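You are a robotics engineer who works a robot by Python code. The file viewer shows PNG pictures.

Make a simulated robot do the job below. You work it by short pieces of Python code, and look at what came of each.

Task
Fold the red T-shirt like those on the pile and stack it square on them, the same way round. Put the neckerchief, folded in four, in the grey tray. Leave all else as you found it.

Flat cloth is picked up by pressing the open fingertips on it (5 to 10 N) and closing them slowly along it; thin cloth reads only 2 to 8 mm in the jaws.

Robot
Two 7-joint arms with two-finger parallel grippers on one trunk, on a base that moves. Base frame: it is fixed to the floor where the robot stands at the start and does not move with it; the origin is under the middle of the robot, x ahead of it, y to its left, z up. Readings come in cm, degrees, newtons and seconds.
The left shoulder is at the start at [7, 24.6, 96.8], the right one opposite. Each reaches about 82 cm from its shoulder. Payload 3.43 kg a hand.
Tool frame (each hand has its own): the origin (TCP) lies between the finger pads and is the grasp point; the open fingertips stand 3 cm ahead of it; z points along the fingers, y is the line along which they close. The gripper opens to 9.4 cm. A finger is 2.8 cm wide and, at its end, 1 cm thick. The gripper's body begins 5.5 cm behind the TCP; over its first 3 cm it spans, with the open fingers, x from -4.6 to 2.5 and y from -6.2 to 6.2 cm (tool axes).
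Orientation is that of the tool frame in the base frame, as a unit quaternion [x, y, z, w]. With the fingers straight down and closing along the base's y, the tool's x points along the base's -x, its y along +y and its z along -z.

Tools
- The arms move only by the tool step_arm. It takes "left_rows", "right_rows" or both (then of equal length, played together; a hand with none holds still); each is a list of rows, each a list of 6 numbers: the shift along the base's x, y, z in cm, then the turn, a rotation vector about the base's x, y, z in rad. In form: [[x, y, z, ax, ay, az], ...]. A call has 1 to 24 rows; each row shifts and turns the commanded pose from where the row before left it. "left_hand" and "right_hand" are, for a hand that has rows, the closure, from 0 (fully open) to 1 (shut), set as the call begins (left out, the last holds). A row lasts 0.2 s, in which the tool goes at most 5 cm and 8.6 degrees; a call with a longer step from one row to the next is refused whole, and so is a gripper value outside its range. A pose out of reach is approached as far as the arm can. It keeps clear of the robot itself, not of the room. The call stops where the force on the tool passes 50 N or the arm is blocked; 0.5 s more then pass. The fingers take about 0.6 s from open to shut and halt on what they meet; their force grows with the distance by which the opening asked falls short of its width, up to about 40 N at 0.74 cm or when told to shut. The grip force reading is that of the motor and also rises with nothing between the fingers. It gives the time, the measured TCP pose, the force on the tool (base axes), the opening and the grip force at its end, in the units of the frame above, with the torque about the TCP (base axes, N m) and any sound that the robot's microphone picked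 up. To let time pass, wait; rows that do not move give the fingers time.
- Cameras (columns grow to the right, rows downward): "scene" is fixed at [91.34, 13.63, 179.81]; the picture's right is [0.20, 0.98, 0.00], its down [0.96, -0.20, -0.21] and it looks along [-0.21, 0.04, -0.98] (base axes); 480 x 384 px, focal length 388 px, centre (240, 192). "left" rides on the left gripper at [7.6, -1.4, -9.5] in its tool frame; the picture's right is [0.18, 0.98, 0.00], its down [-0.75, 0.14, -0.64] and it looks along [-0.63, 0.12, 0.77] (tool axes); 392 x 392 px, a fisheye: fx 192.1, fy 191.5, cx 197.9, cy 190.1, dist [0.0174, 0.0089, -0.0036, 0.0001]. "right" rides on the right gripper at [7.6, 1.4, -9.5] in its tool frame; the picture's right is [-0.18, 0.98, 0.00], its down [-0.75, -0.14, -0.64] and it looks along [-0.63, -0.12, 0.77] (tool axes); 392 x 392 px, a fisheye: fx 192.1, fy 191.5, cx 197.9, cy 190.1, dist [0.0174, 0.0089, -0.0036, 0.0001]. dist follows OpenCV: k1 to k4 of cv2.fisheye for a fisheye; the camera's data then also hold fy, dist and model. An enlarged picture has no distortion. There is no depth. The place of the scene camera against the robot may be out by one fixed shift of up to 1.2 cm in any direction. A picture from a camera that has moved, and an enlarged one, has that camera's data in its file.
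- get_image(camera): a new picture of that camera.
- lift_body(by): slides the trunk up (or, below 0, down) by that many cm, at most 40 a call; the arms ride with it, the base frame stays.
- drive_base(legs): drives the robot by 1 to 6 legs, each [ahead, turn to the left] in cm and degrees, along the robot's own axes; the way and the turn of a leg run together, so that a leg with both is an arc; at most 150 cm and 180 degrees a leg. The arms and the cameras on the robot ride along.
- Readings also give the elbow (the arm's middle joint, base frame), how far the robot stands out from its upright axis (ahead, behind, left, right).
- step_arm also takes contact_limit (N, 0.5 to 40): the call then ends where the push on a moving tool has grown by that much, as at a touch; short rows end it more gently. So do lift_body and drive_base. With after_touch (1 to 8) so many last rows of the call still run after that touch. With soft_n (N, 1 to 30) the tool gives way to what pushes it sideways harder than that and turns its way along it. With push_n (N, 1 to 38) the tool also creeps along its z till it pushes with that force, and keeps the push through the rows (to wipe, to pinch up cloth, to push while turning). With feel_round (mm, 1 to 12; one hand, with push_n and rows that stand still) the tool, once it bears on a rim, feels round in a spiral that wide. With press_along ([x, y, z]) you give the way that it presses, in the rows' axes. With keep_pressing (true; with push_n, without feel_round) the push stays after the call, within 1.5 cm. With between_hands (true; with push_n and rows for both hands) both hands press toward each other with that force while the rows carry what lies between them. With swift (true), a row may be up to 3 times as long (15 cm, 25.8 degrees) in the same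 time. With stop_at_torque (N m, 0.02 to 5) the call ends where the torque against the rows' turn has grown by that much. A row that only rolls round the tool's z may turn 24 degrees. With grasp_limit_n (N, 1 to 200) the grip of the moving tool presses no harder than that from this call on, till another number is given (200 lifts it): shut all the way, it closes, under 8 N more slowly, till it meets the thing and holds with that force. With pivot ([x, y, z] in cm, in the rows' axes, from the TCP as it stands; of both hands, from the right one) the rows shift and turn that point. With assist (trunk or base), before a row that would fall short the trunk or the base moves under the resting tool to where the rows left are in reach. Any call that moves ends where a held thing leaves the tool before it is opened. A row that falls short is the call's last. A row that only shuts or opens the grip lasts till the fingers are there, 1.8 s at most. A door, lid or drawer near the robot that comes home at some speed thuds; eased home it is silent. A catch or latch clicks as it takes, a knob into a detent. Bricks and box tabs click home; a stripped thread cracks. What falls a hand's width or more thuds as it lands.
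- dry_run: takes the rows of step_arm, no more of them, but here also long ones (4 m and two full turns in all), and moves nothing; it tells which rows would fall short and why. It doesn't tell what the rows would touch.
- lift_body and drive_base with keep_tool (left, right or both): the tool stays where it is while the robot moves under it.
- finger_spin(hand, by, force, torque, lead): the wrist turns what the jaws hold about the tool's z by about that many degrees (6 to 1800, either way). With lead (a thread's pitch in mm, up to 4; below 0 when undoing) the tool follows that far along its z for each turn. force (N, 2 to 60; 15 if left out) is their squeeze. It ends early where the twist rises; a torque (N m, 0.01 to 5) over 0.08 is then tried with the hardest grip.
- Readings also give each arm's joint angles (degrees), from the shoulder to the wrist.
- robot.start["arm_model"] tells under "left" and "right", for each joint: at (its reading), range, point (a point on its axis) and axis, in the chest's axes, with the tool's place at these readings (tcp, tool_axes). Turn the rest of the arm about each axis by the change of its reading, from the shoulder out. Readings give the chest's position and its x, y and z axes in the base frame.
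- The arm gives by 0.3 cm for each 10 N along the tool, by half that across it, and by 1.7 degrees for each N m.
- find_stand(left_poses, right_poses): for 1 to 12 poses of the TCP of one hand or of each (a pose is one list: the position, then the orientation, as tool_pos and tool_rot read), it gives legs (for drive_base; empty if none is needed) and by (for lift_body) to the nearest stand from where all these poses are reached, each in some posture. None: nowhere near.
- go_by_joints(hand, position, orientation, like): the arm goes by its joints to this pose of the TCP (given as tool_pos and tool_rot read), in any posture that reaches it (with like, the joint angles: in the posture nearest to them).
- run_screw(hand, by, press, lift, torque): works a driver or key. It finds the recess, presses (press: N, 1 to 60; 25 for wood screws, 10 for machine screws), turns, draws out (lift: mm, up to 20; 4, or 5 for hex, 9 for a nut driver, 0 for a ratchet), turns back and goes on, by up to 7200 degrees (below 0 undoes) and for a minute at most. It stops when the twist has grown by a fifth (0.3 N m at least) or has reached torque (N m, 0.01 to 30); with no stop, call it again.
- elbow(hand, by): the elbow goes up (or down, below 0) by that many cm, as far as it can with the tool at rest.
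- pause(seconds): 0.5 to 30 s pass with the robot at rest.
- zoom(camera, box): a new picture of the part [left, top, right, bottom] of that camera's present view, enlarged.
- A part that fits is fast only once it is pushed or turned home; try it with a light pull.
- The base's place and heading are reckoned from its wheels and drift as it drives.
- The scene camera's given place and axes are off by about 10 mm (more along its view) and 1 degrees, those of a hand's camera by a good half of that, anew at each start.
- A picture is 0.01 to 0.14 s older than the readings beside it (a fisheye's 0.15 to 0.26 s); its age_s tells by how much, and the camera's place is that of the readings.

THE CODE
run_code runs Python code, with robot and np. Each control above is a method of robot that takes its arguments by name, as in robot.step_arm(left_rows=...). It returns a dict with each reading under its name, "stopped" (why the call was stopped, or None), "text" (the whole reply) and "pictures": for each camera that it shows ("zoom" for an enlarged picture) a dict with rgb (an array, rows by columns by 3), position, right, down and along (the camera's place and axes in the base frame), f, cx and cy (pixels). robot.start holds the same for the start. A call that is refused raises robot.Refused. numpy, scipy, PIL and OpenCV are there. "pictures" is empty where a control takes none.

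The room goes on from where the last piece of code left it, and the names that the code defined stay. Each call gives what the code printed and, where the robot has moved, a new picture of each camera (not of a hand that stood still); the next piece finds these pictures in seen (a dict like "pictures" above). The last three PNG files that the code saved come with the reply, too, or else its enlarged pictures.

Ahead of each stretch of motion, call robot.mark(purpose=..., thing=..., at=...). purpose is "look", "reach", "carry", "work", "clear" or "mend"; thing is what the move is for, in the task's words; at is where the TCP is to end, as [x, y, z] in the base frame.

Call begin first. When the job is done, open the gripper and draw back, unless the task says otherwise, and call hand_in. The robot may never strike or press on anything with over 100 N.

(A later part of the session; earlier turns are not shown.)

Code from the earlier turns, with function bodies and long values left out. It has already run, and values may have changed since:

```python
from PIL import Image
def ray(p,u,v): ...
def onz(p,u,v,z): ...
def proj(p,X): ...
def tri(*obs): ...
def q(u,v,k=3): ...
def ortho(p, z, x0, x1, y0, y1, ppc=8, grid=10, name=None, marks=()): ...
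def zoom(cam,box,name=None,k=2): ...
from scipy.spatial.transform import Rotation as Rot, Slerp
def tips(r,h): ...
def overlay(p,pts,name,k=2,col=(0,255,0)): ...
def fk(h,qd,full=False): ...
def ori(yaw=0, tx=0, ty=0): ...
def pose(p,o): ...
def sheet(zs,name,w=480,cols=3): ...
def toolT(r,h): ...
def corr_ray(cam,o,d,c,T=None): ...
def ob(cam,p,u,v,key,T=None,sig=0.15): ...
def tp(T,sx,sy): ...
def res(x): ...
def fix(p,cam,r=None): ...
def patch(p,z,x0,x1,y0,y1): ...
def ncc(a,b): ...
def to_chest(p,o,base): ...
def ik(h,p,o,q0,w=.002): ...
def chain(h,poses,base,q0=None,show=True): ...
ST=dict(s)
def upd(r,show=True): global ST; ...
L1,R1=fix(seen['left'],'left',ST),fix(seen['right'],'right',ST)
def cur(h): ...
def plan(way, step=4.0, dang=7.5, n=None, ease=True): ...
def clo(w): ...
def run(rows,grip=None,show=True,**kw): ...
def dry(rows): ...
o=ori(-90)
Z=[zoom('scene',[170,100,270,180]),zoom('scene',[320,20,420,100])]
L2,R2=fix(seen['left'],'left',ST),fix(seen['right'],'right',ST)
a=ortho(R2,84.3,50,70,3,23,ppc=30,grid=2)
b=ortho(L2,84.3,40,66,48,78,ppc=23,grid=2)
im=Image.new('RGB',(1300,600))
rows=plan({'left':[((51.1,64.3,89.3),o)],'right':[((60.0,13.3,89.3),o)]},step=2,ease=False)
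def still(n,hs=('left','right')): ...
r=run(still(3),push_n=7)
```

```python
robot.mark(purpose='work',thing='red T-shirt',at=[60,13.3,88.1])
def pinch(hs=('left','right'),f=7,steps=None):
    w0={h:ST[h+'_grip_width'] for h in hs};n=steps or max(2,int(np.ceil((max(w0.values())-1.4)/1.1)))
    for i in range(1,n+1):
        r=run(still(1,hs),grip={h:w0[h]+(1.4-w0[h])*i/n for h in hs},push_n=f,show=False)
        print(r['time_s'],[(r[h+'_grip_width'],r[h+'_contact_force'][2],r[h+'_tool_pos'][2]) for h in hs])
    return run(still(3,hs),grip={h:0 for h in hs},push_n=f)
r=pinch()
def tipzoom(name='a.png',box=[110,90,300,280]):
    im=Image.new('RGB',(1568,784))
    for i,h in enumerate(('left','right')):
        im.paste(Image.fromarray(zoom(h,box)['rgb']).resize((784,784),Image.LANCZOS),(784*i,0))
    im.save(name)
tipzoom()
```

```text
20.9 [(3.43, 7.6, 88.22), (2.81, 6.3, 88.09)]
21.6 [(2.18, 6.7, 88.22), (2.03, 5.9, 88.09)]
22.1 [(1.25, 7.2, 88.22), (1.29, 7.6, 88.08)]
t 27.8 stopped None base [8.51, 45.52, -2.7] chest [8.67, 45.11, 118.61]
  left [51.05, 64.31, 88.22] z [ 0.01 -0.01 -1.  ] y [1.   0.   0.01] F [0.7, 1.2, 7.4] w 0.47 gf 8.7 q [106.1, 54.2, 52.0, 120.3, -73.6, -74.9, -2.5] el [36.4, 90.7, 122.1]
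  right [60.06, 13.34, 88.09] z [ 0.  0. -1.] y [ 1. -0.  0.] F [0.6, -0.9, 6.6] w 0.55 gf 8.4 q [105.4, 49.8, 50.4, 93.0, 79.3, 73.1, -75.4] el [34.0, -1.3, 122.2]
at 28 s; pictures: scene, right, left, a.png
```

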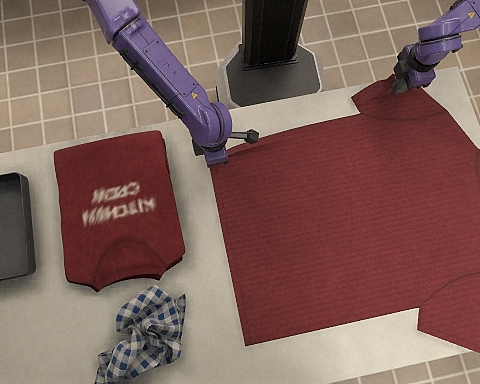

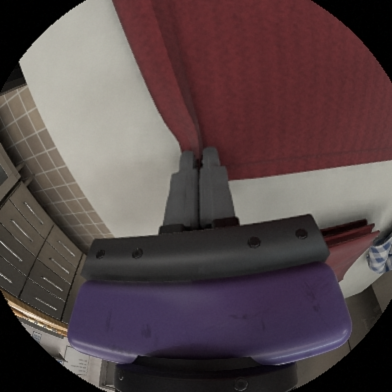

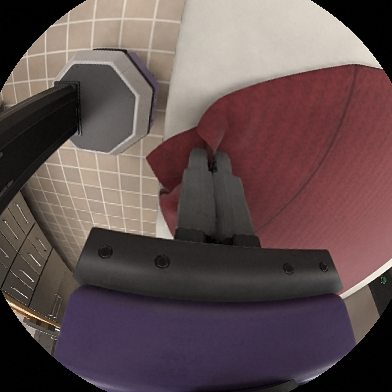

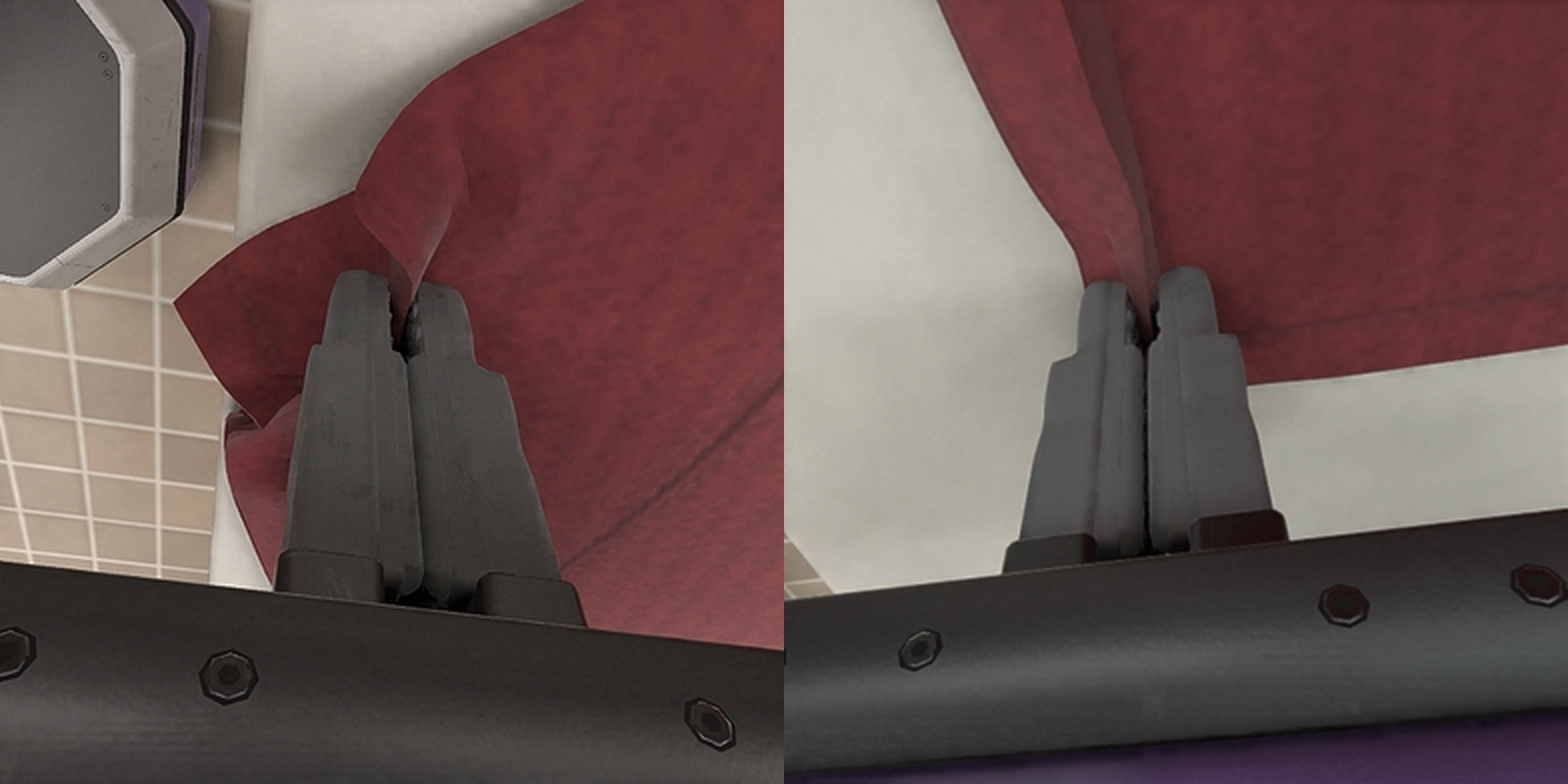

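```python
robot.mark(purpose='work',thing='red T-shirt',at=[47.5,10.3,91])
pl,pr=cur('left')[0],cur('right')[0]
rows=plan({'left':[(pl+[-1.5,-.3,1.5],o),(pl+[-12.5,-3,4],o)],'right':[(pr+[-1.5,-.3,1.2],o),(pr+[-12.5,-3,2.5],o)]},step=1.6)
dry(rows)
r=run(rows)
def smap(name='a.png',x0=35,x1=120,y0=-35,y1=90,z=85.3,ppc=10,marks=(),grid=5):
    p=fix(robot.get_image(camera='scene')['pictures']['scene'],'scene');ortho(p,z,x0,x1,y0,y1,ppc=ppc,name=name,marks=marks,grid=grid);return p
Sx=smap()
```

```text
10 rows: left hand would fall short: row 10 (row 10: joint 4 at its end (1 is at the shoulder); short by 0.9 cm and 0.0 degrees; the last pose is in reach with the trunk moved by 5.0 cm; with assist the robot looks for a place from which the rows are in reach)
t 30.3 stopped None base [8.51, 45.52, -2.7] chest [8.82, 45.1, 118.68]
  left [39.5, 61.5, 91.84] z [-0.01  0.01 -1.  ] y [ 1.    0.   -0.01] F [0.2, 0.0, 0.1] w 0.47 gf 8.3 q [114.3, 57.3, 48.5, 143.8, -75.7, -80.4, 18.8] el [34.6, 91.8, 124.1]
  right [47.53, 10.27, 90.24] z [ 0. -0. -1.] y [ 1.  0. -0.] F [0.5, 0.1, 0.2] w 0.55 gf 8.0 q [122.4, 76.3, 38.3, 122.3, 61.7, 82.1, -72.6] el [22.0, -7.9, 121.3]
at 31 s; pictures: scene, right, left, a.png
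```

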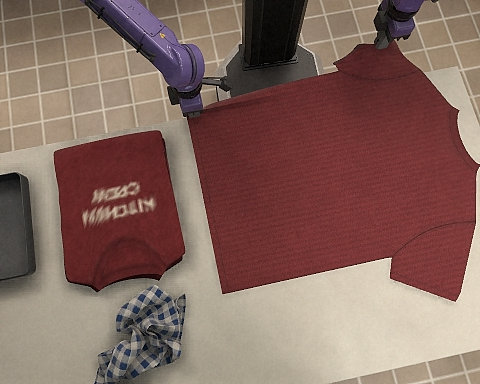

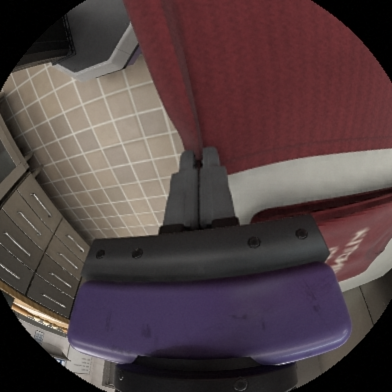

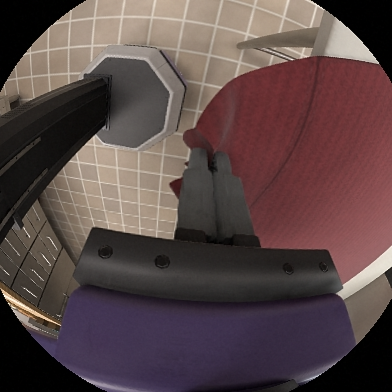

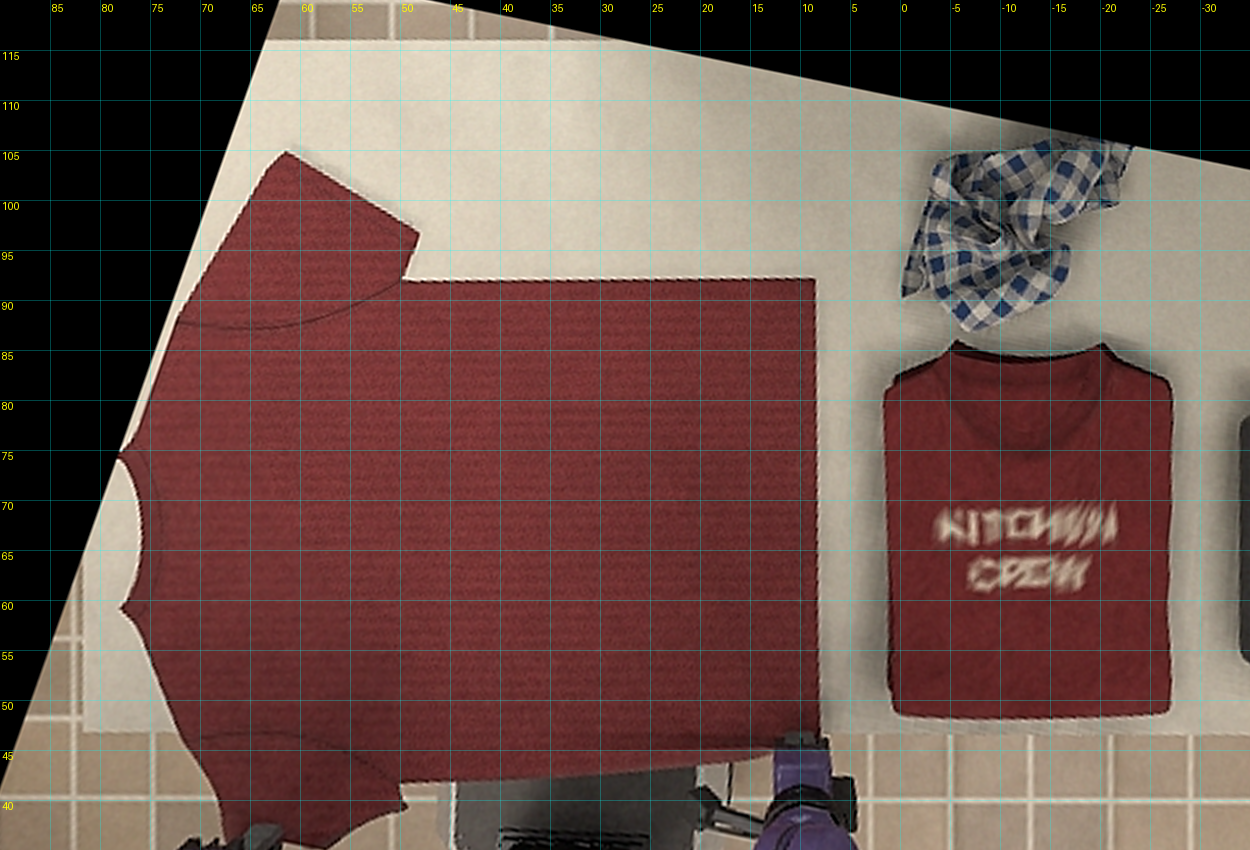

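```python
TZ=85.0
def tip(x,y,h,o): return (np.array([x,y,TZ+h])-3*o.as_matrix()[:,2],o)
yl,yr=61.5,10.2
way={'left':[tip(44.5,yl,10,ori(-90,-3)),tip(53.8,yl,13,ori(-90,-10)),tip(62.8,yl,9.5,ori(-90,-14)),tip(67.4,yl,3.2,ori(-90,-15))],
     'right':[tip(49.8,yr,4.4,ori(-90,-6)),tip(53.6,yr,5.4,ori(-90,-18)),tip(57.2,yr,4.2,ori(-90,-28)),tip(59.0,yr,2.2,ori(-90,-35))]}
rows=plan(way,step=2.2)
d=dry(rows)
if 'every row' in d['text']:
    robot.mark(purpose='work',thing='red T-shirt',at=way['left'][-1][0].tolist())
    r=run(rows);Sx=smap();tipzoom('b.png',[60,40,340,320])
```

```text
19 rows: every row is in reach
t 36.0 stopped None base [8.51, 45.52, -2.7] chest [8.77, 45.09, 118.69]
  left [68.18, 61.46, 91.08] z [-0.26  0.   -0.97] y [ 0.97  0.   -0.26] F [-1.5, -0.5, 1.0] w 0.43 gf 7.2 q [95.4, 22.2, 60.8, 58.0, -31.6, -99.4, -27.9] el [45.0, 76.7, 119.9]
  right [60.71, 10.22, 89.65] z [-0.57  0.   -0.82] y [ 0.82  0.   -0.57] F [-0.6, -0.2, 0.3] w 0.55 gf 7.1 q [96.4, 25.7, 41.2, 48.9, 93.0, 118.5, -122.9] el [41.2, 8.2, 119.5]
at 37 s; pictures: scene, right, left, a.png, b.png
```

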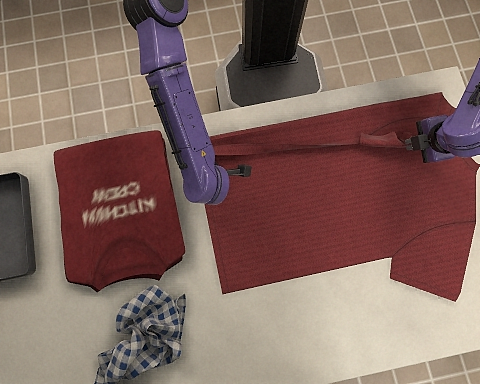

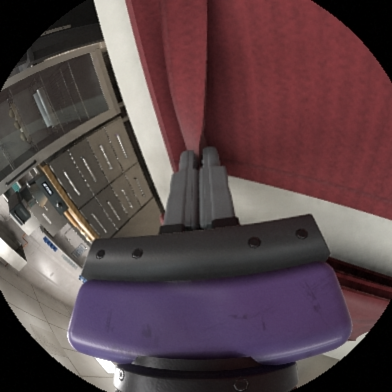

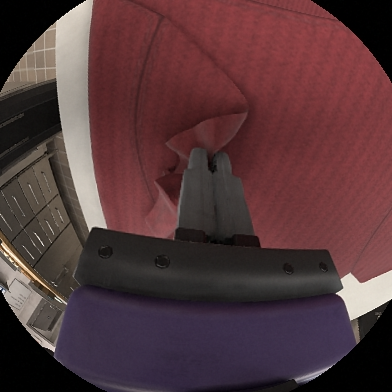

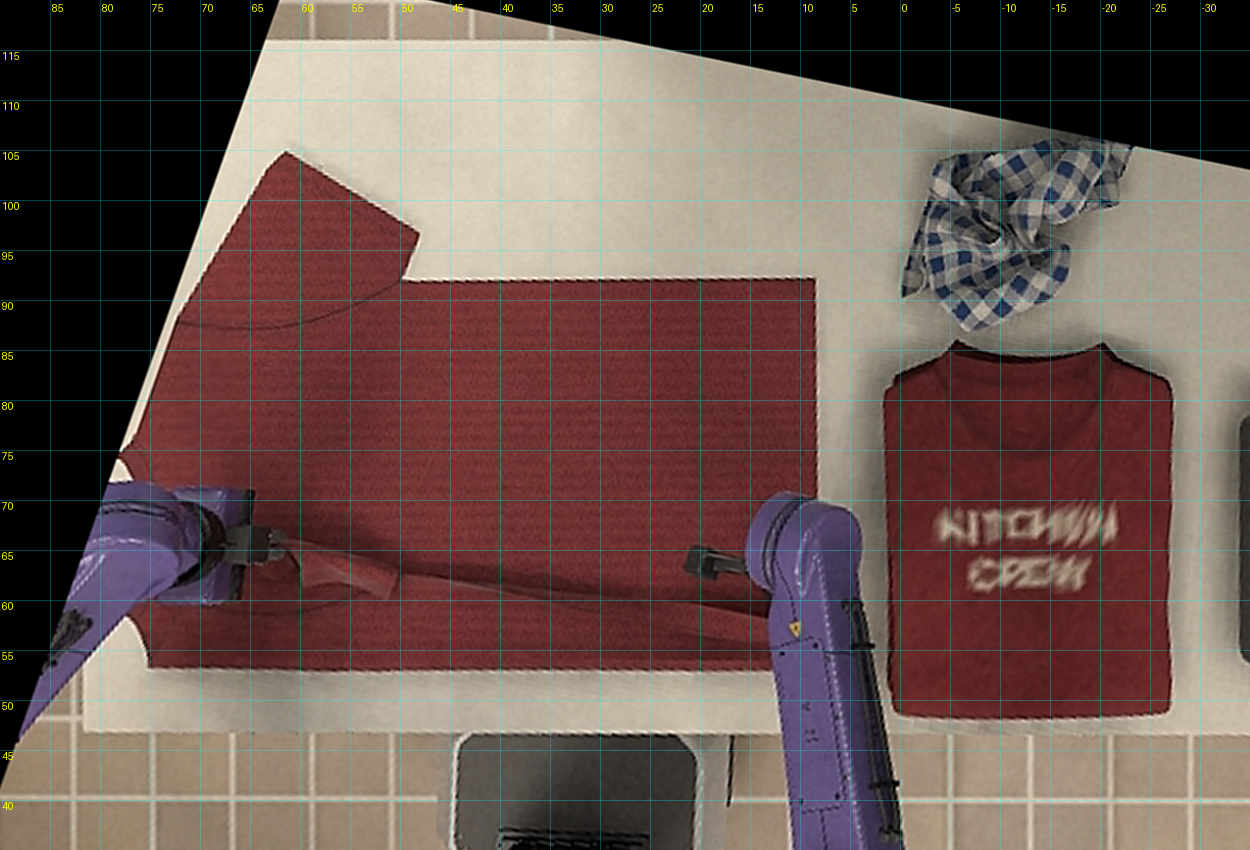

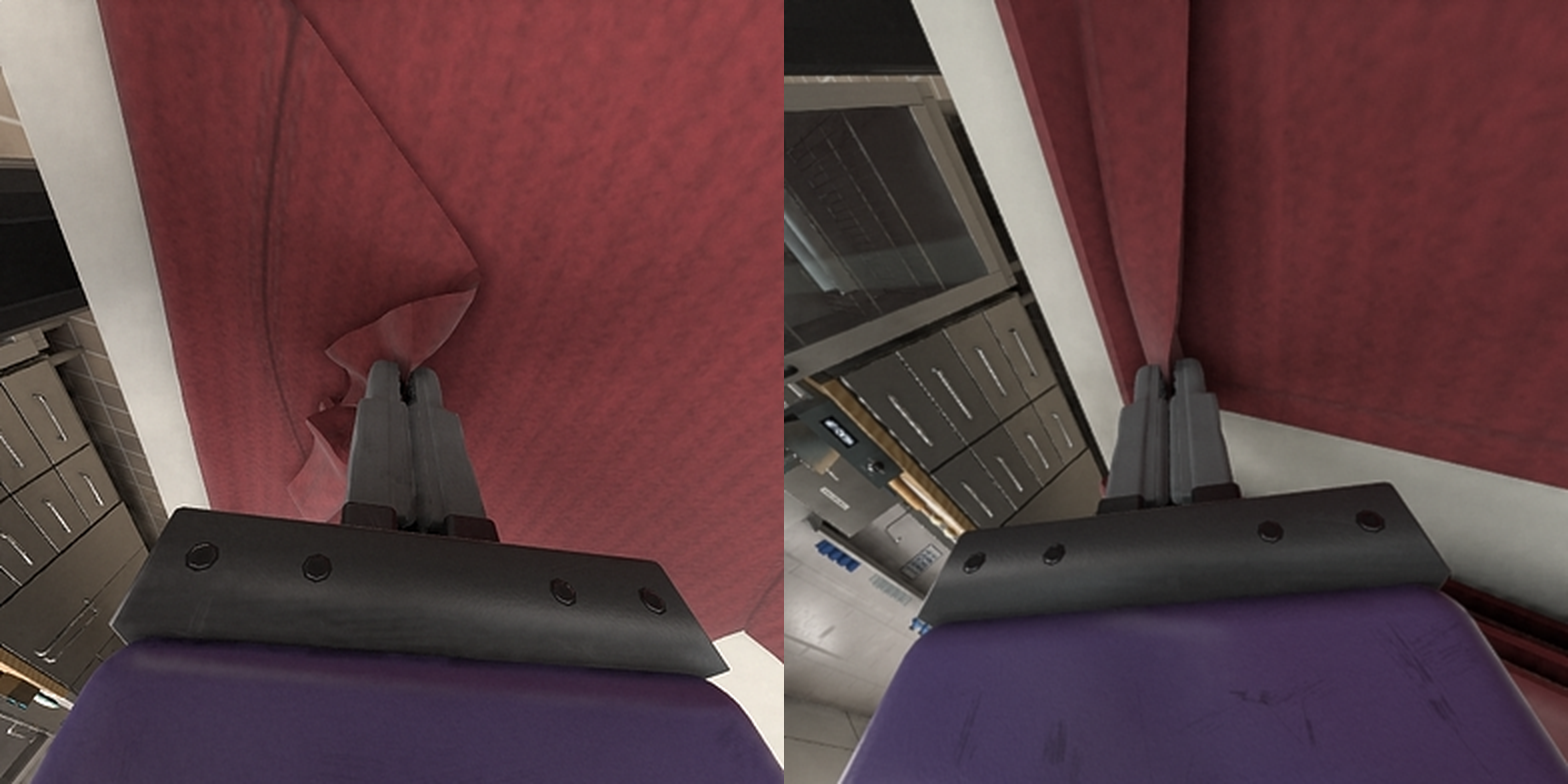

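```python
robot.mark(purpose='clear',thing='red T-shirt',at=[74,61.5,99])
way={'left':[tip(67.6,yl,2.2,ori(-90,-13))],'right':[tip(59.2,yr,1.8,ori(-90,-30))]}
rows=plan(way,n=2,ease=False)
r=run(rows,grip=dict(left=2.6,right=2.6),show=False)
way={'left':[tip(73,yl,2.0,ori(-90,0)),tip(77,yl,2.6,ori(-90,14)),tip(78,yl,9,ori(-90,20))],
     'right':[tip(62.5,yr,1.6,ori(-90,-15)),tip(66,yr,2.0,ori(-90,-3)),tip(69,yr,9,ori(-90,5))]}
rows=plan(way,step=2.5);dry(rows)
r=run(rows);Sx=smap();tipzoom('b.png',[60,40,340,320])
```

```text
8 rows: every row is in reach
t 39.7 stopped None base [8.51, 45.52, -2.7] chest [8.82, 45.09, 118.66]
  left [77.05, 61.48, 96.84] z [ 0.34 -0.01 -0.94] y [ 0.94 -0.    0.34] F [2.0, 0.4, -0.9] w 2.65 gf 0.1 q [104.7, 27.8, 58.7, 70.8, -65.1, -66.8, -27.0] el [43.6, 79.5, 124.0]
  right [68.79, 10.17, 97.04] z [ 0.08  0.   -1.  ] y [ 1.   -0.    0.08] F [0.4, -0.7, -0.1] w 2.61 gf 0.1 q [109.8, 42.7, 53.3, 73.8, 86.3, 81.2, -91.9] el [36.0, 1.3, 124.8]
at 40 s; pictures: scene, right, left, a.png, b.png
```

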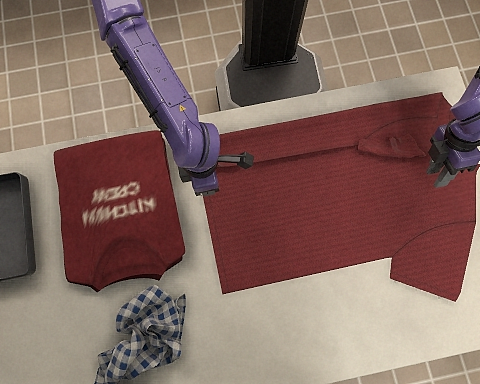

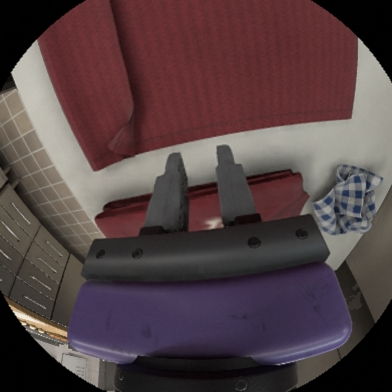

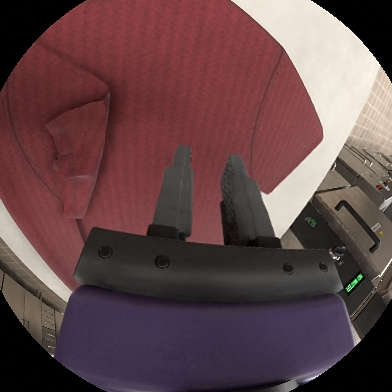

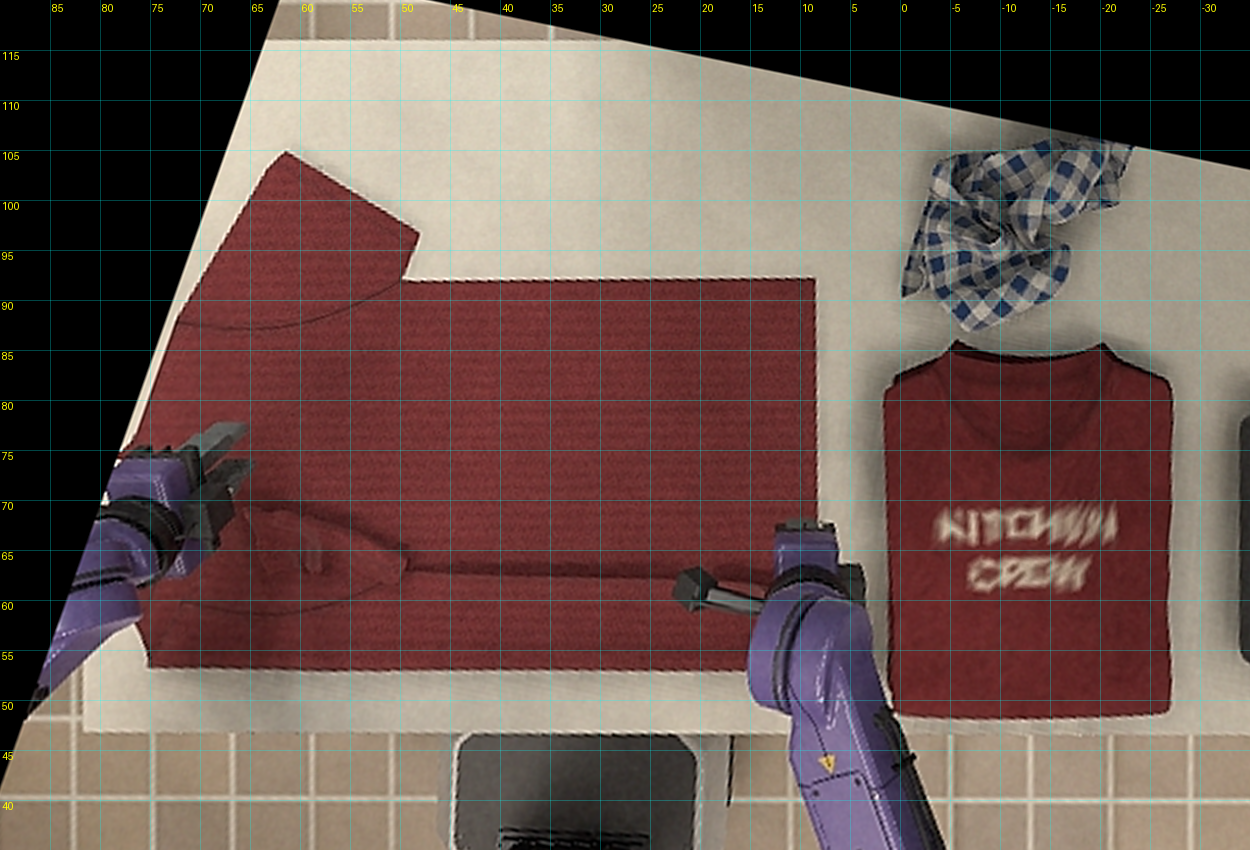

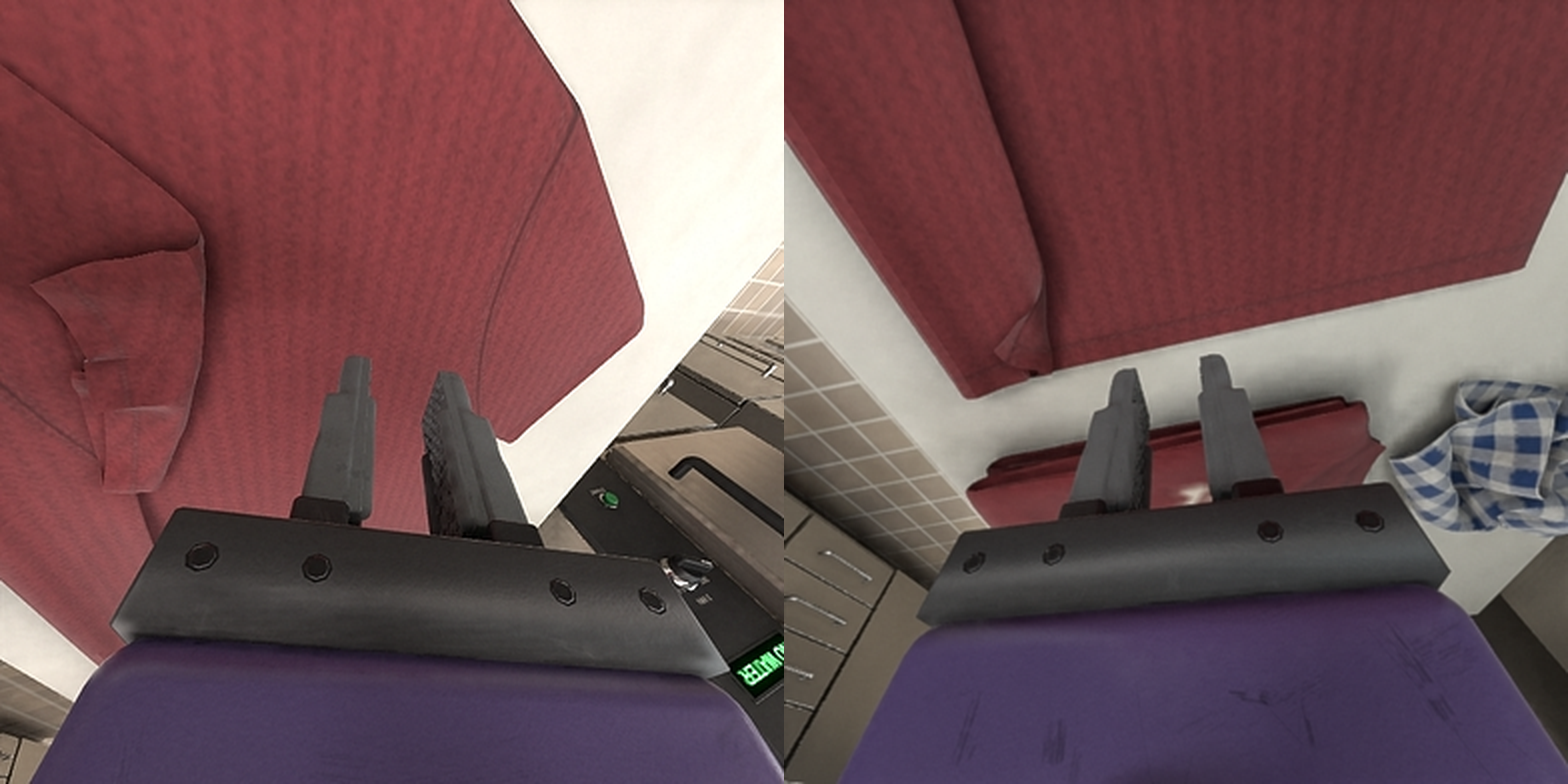

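```python
zoom('scene',[340,100,450,188],'a.png');zoom('left',[25,70,155,230],'b.png');zoom('right',[80,90,170,180],'c.png')
```

```text
at 40 s; pictures: a.png, b.png, c.png
```

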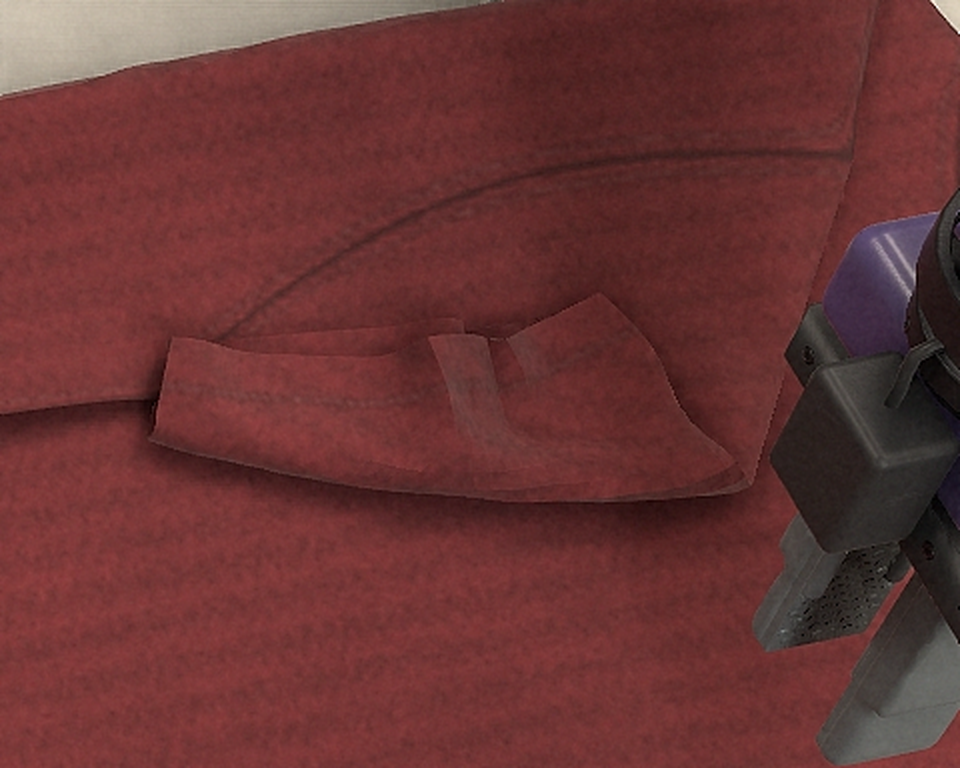

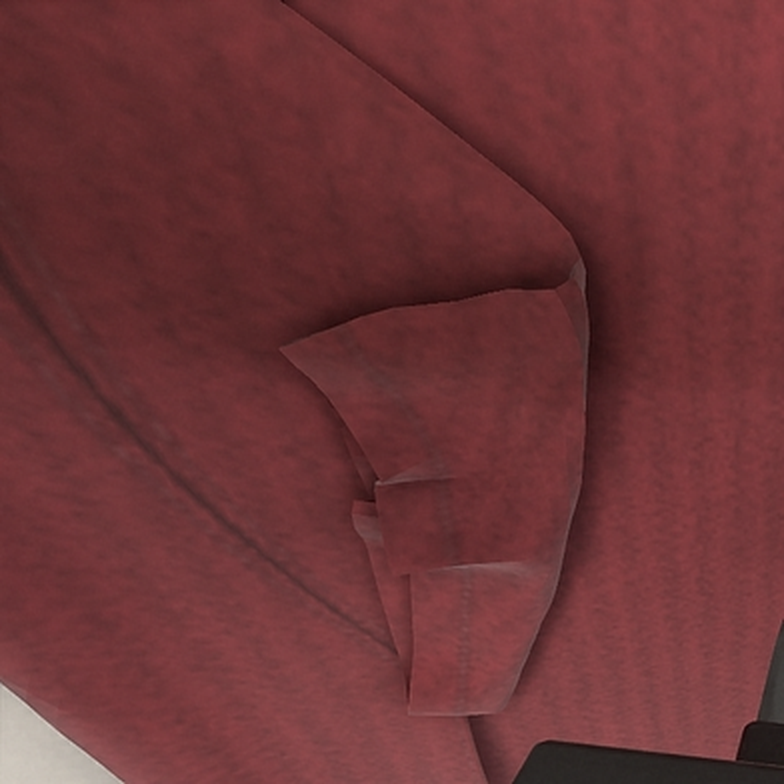

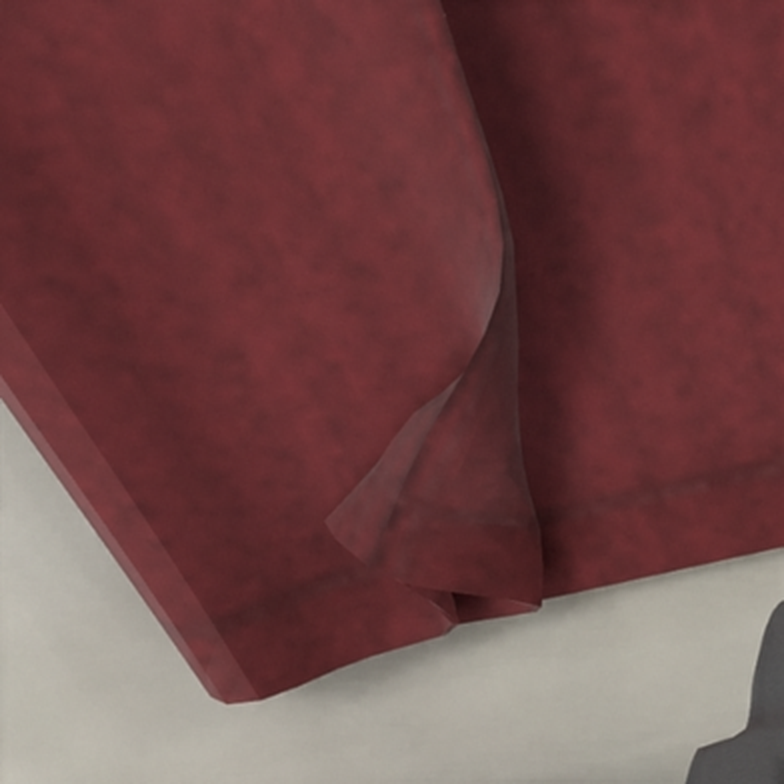

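```python
DR=np.array([.8,.1,0.])   # drift of my reckoned frame against the room: shift at (65,35) and turn
def fixs(p):
    p=fix(p,'scene');Rz=Rot.from_euler('z',DR[2],degrees=True);c=np.array([65,35,0])
    p['position']=Rz.apply(p['position']-c)+c+[DR[0],DR[1],0]
    for k in('right','down','along'):p[k]=Rz.apply(p[k])
    return p
def zm(cam,box,name=None,k=2):
    z=zoom(cam,box,name,k);return fixs(z) if cam=='scene' else fix(z,cam,ST)
def img(cam):
    z=robot.get_image(camera=cam)['pictures'][cam];return fixs(z) if cam=='scene' else fix(z,cam,ST)
def smap(name='a.png',x0=35,x1=120,y0=-35,y1=90,z=85.4,ppc=10,marks=(),grid=5):
    p=img('scene');ortho(p,z,x0,x1,y0,y1,ppc=ppc,name=name,marks=marks,grid=grid);return p
A=zm('scene',[340,100,450,188]);B=zm('left',[25,70,155,230]);C=zm('right',[80,90,170,180])
h2=lambda u,v:q(u,v,2)
for n,a,b in [('T',(600,293),(280,348)),('U',(172,338),(408,714)),('notch',(430,337),(410,574)),('n2',(490,338),(376,484)),('foldU',(152,440),(497,714)),('foldT',(750,485),(585,275))]:
    print(n,tri((A,*h2(*a)),(B,*h2(*b))))
Sx=img('scene');Lx=img('left');Rx=img('right')
print('far sleeve',onz(Sx,456,301,85.4),onz(Lx,323.5,138,85.4),'|',onz(Sx,390.5,280,85.4),onz(Lx,270.5,194.5,85.4))
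print('far hem',onz(Sx,223,293.5,85.4),onz(Rx,351.5,118.5,85.4))
for uv in [(327,522),(542,607),(452,625),(228,702),(503,260)]:
    print(uv,[onz(C,*h2(*uv),z).round(1).tolist() for z in(85.5,86.5,87.5)])
```

```text
T (array([64.32696557, 62.42115599, 86.9889352 ]), [0.25, 0.25])
U (array([63.19049128, 49.87923228, 87.12870763]), [0.27, 0.27])
notch (array([65.14063503, 56.67552975, 88.09260269]), [0.45, 0.45])
n2 (array([65.00567483, 58.92818392, 86.97590888]), [0.26, 0.26])
foldU (array([65.73405746, 48.73889122, 86.59078283]), [0.1, 0.1])
foldT (array([70.86694243, 64.71593279, 87.48065363]), [0.22, 0.22])
far sleeve [105.69741863  61.77385014  85.4       ] [106.02561518  61.48592394  85.4       ] | [97.99873172 48.19813626 85.4       ] [98.64824324 48.05983877 85.4       ]
far hem [92.99107494  8.85181566 85.4       ] [92.41545004  8.39417155 85.4       ]
(327, 522) [[57.9, 10.5, 85.5], [58.4, 10.8, 86.5], [59.0, 11.2, 87.5]]
(542, 607) [[60.9, 8.1, 85.5], [61.3, 8.5, 86.5], [61.6, 9.0, 87.5]]
(452, 625) [[59.1, 8.1, 85.5], [59.6, 8.5, 86.5], [60.1, 9.0, 87.5]]
(228, 702) [[54.3, 7.5, 85.5], [55.0, 8.0, 86.5], [55.7, 8.5, 87.5]]
(503, 260) [[62.7, 13.9, 85.5], [63.0, 14.1, 86.5], [63.3, 14.3, 87.5]]
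at 40 s; pictures: 065_zoom.png, 066_zoom.png, 067_zoom.png
```

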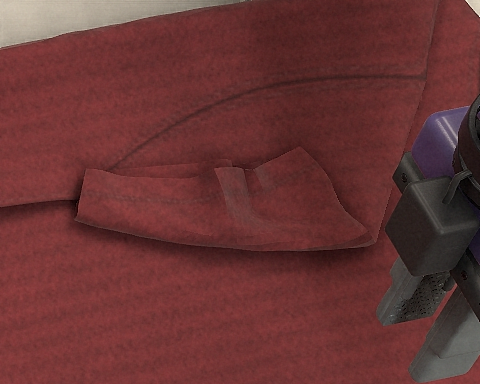

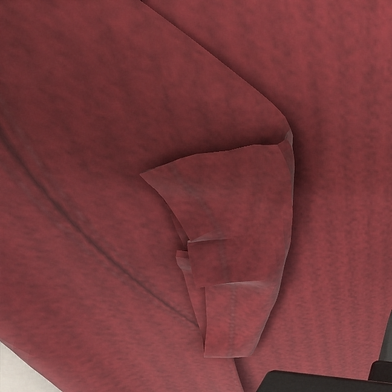

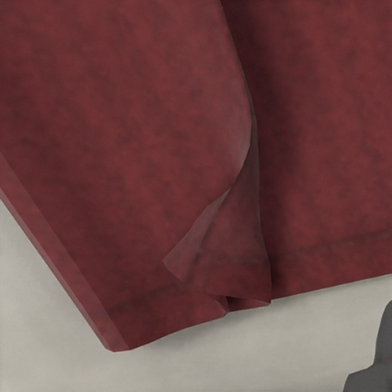

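```python
print('seam',tri((A,*h2(852,155)),(Lx,35,43)), 'pit',tri((A,*h2(222,336)),(B,*h2(395,652))))
def nose(x,y,h,o,w,side=-1):
    M=o.as_matrix();return (np.array([x,y,TZ+h])-3*M[:,2]-side*w/2*M[:,1],o)
o45=ori(-90,45)
way={'left':[nose(66,62,6.5,ori(-90,35),5),nose(61.0,61.9,2.0,o45,5)],'right':[nose(60,10.4,6.5,ori(-90,30),4),nose(55.8,10.6,2.2,o45,4)]}
rows=plan(way,step=3);d=dry(rows)
if 'every row' in d['text']:
    robot.mark(purpose='mend',thing='red T-shirt',at=way['left'][-1][0].tolist())
    r=run(rows,grip=dict(left=5,right=4));tipzoom('b.png',[110,70,290,250])
```

```text
seam (array([63.01281988, 70.18186433, 87.2671746 ]), [1.43, 1.43]) pit (array([63.09580694, 51.78981053, 85.926433  ]), [0.3, 0.3])
7 rows: every row is in reach
t 41.5 stopped None base [8.51, 45.52, -2.7] chest [8.79, 45.09, 118.66]
  left [60.51, 61.91, 90.89] z [ 0.71 -0.   -0.71] y [0.71 0.   0.71] F [4.0, 0.6, -1.5] w 5.03 gf 0.0 q [107.7, 47.7, 44.3, 125.1, -133.6, -69.5, 37.0] el [38.4, 88.5, 123.0]
  right [55.05, 10.69, 90.69] z [ 0.71 -0.   -0.71] y [ 0.71 -0.    0.71] F [0.1, 0.4, 1.5] w 4.02 gf 0.2 q [111.1, 85.7, 39.9, 130.0, 10.9, 49.7, -29.0] el [18.0, -8.7, 118.0]
at 42 s; pictures: scene, right, left, b.png
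```

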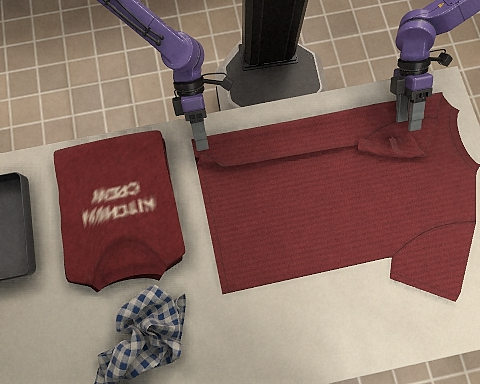

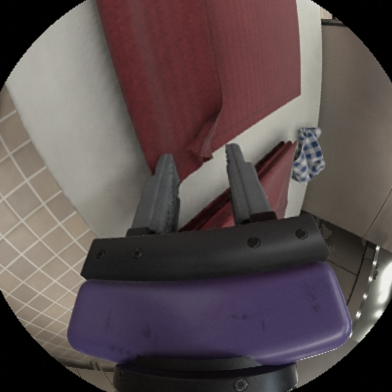

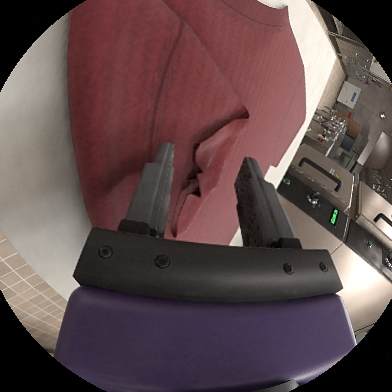

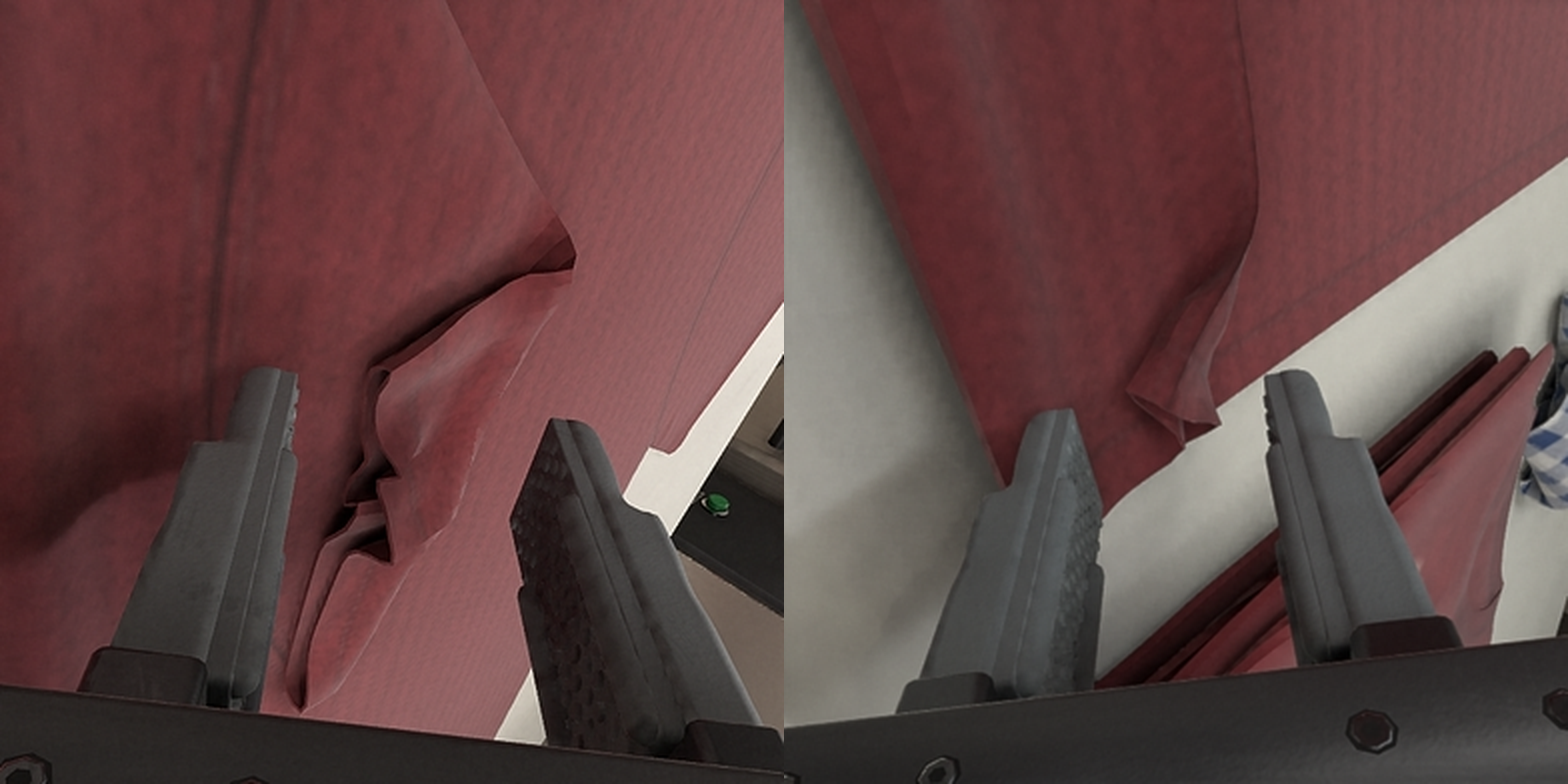

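```python
D=zm('left',[110,70,290,250]);E=zm('right',[110,70,290,250])
print(tri((D,*h2(388,372)),(B,*h2(280,348))),tri((D,*h2(366,378)),(B,*h2(280,348))),tri((E,*h2(1127-784,391)),(C,*h2(327,522))))
way={'left':[nose(62.2,62.0,1.2,o45,5),nose(67,62.0,1.15,o45,5)],'right':[nose(57.0,10.6,1.35,o45,4),nose(60.4,10.6,1.25,o45,4)]}
rows=plan(way,step=1.2)
r=run(rows,contact_limit=6);tipzoom('b.png',[110,70,290,250])
```

```text
(array([64.32871418, 62.19362945, 86.35171219]), [0.01, 0.01]) (array([64.09783628, 61.94038819, 85.88430561]), [0.06, 0.06]) (array([58.11816839, 10.67003345, 85.80133595]), [0.1, 0.1])
t 44.5 stopped None base [8.51, 45.52, -2.7] chest [8.8, 45.09, 118.74]
  left [66.72, 61.99, 90.07] z [ 0.7  -0.   -0.71] y [0.71 0.   0.7 ] F [2.8, 0.6, -0.3] w 5.03 gf 0.1 q [105.2, 42.3, 46.3, 111.5, -131.8, -60.0, 29.8] el [40.2, 86.3, 122.8]
  right [59.73, 10.58, 89.82] z [ 0.71 -0.01 -0.71] y [0.71 0.   0.71] F [-0.8, -0.2, 1.6] w 4.02 gf 0.1 q [108.8, 74.2, 41.6, 120.2, 14.3, 45.0, -21.7] el [23.4, -7.6, 119.8]
at 45 s; pictures: scene, right, left, b.png
```

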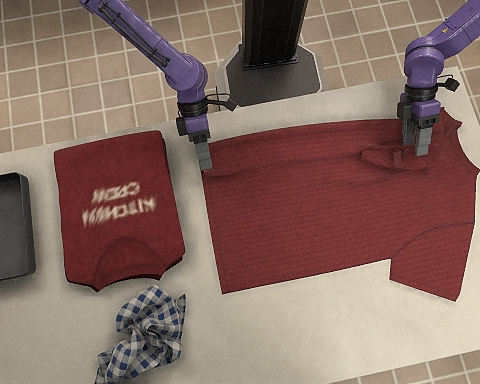

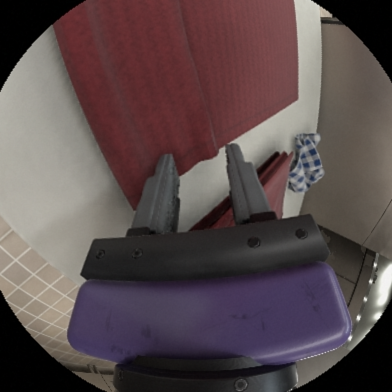

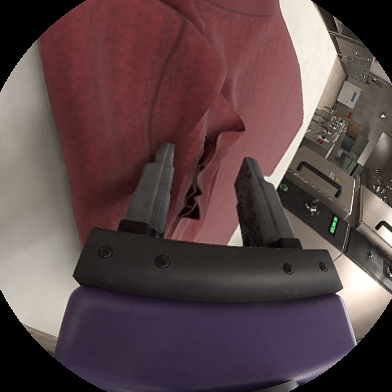

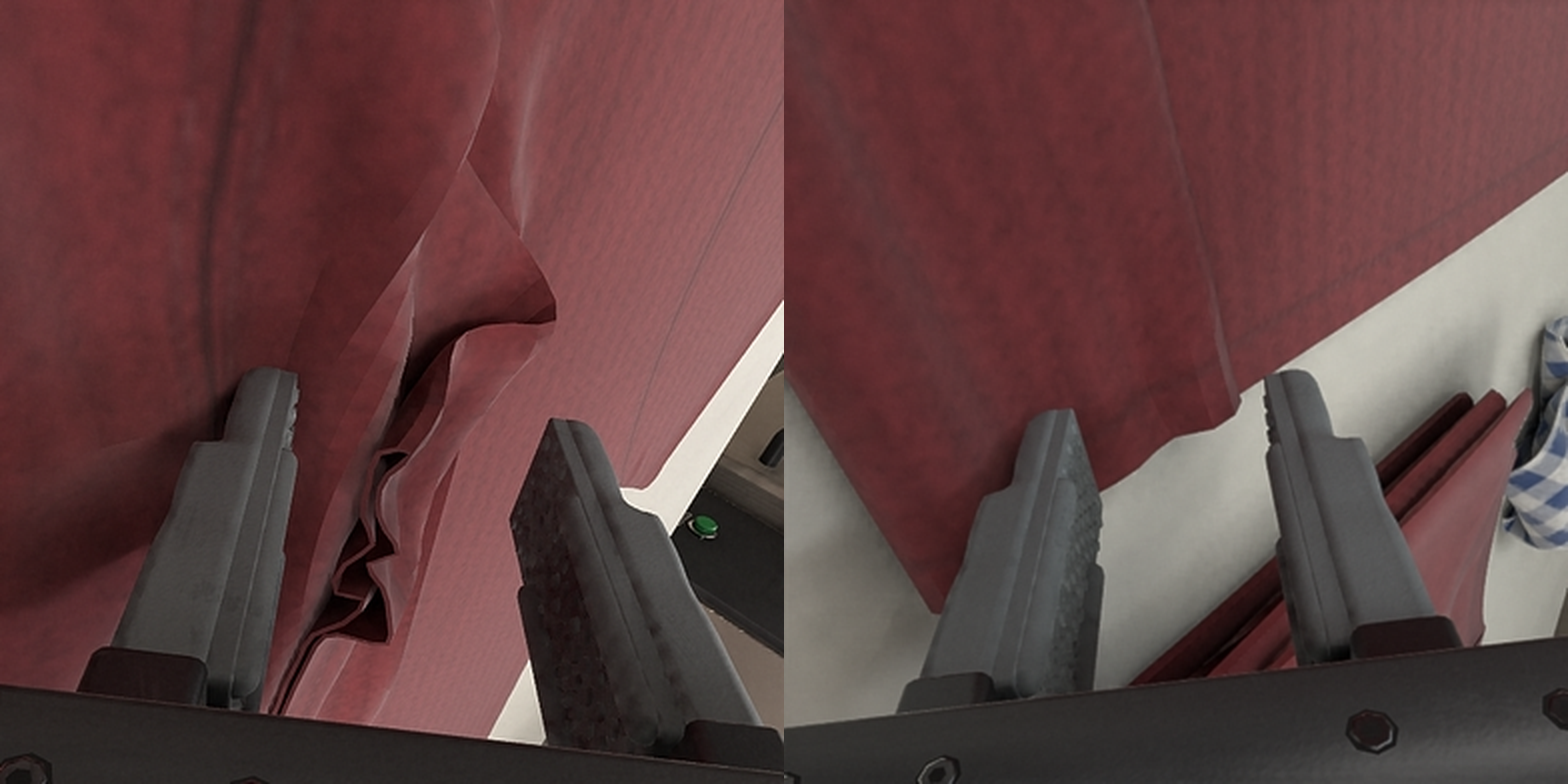

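```python
Sx=smap('a.png',x0=42,x1=110,y0=0,y1=85,ppc=14)
zm('scene',[340,90,480,202],'b.png');zm('scene',[180,110,300,206],'c.png')
```

```text
at 45 s; pictures: a.png, b.png, c.png
```

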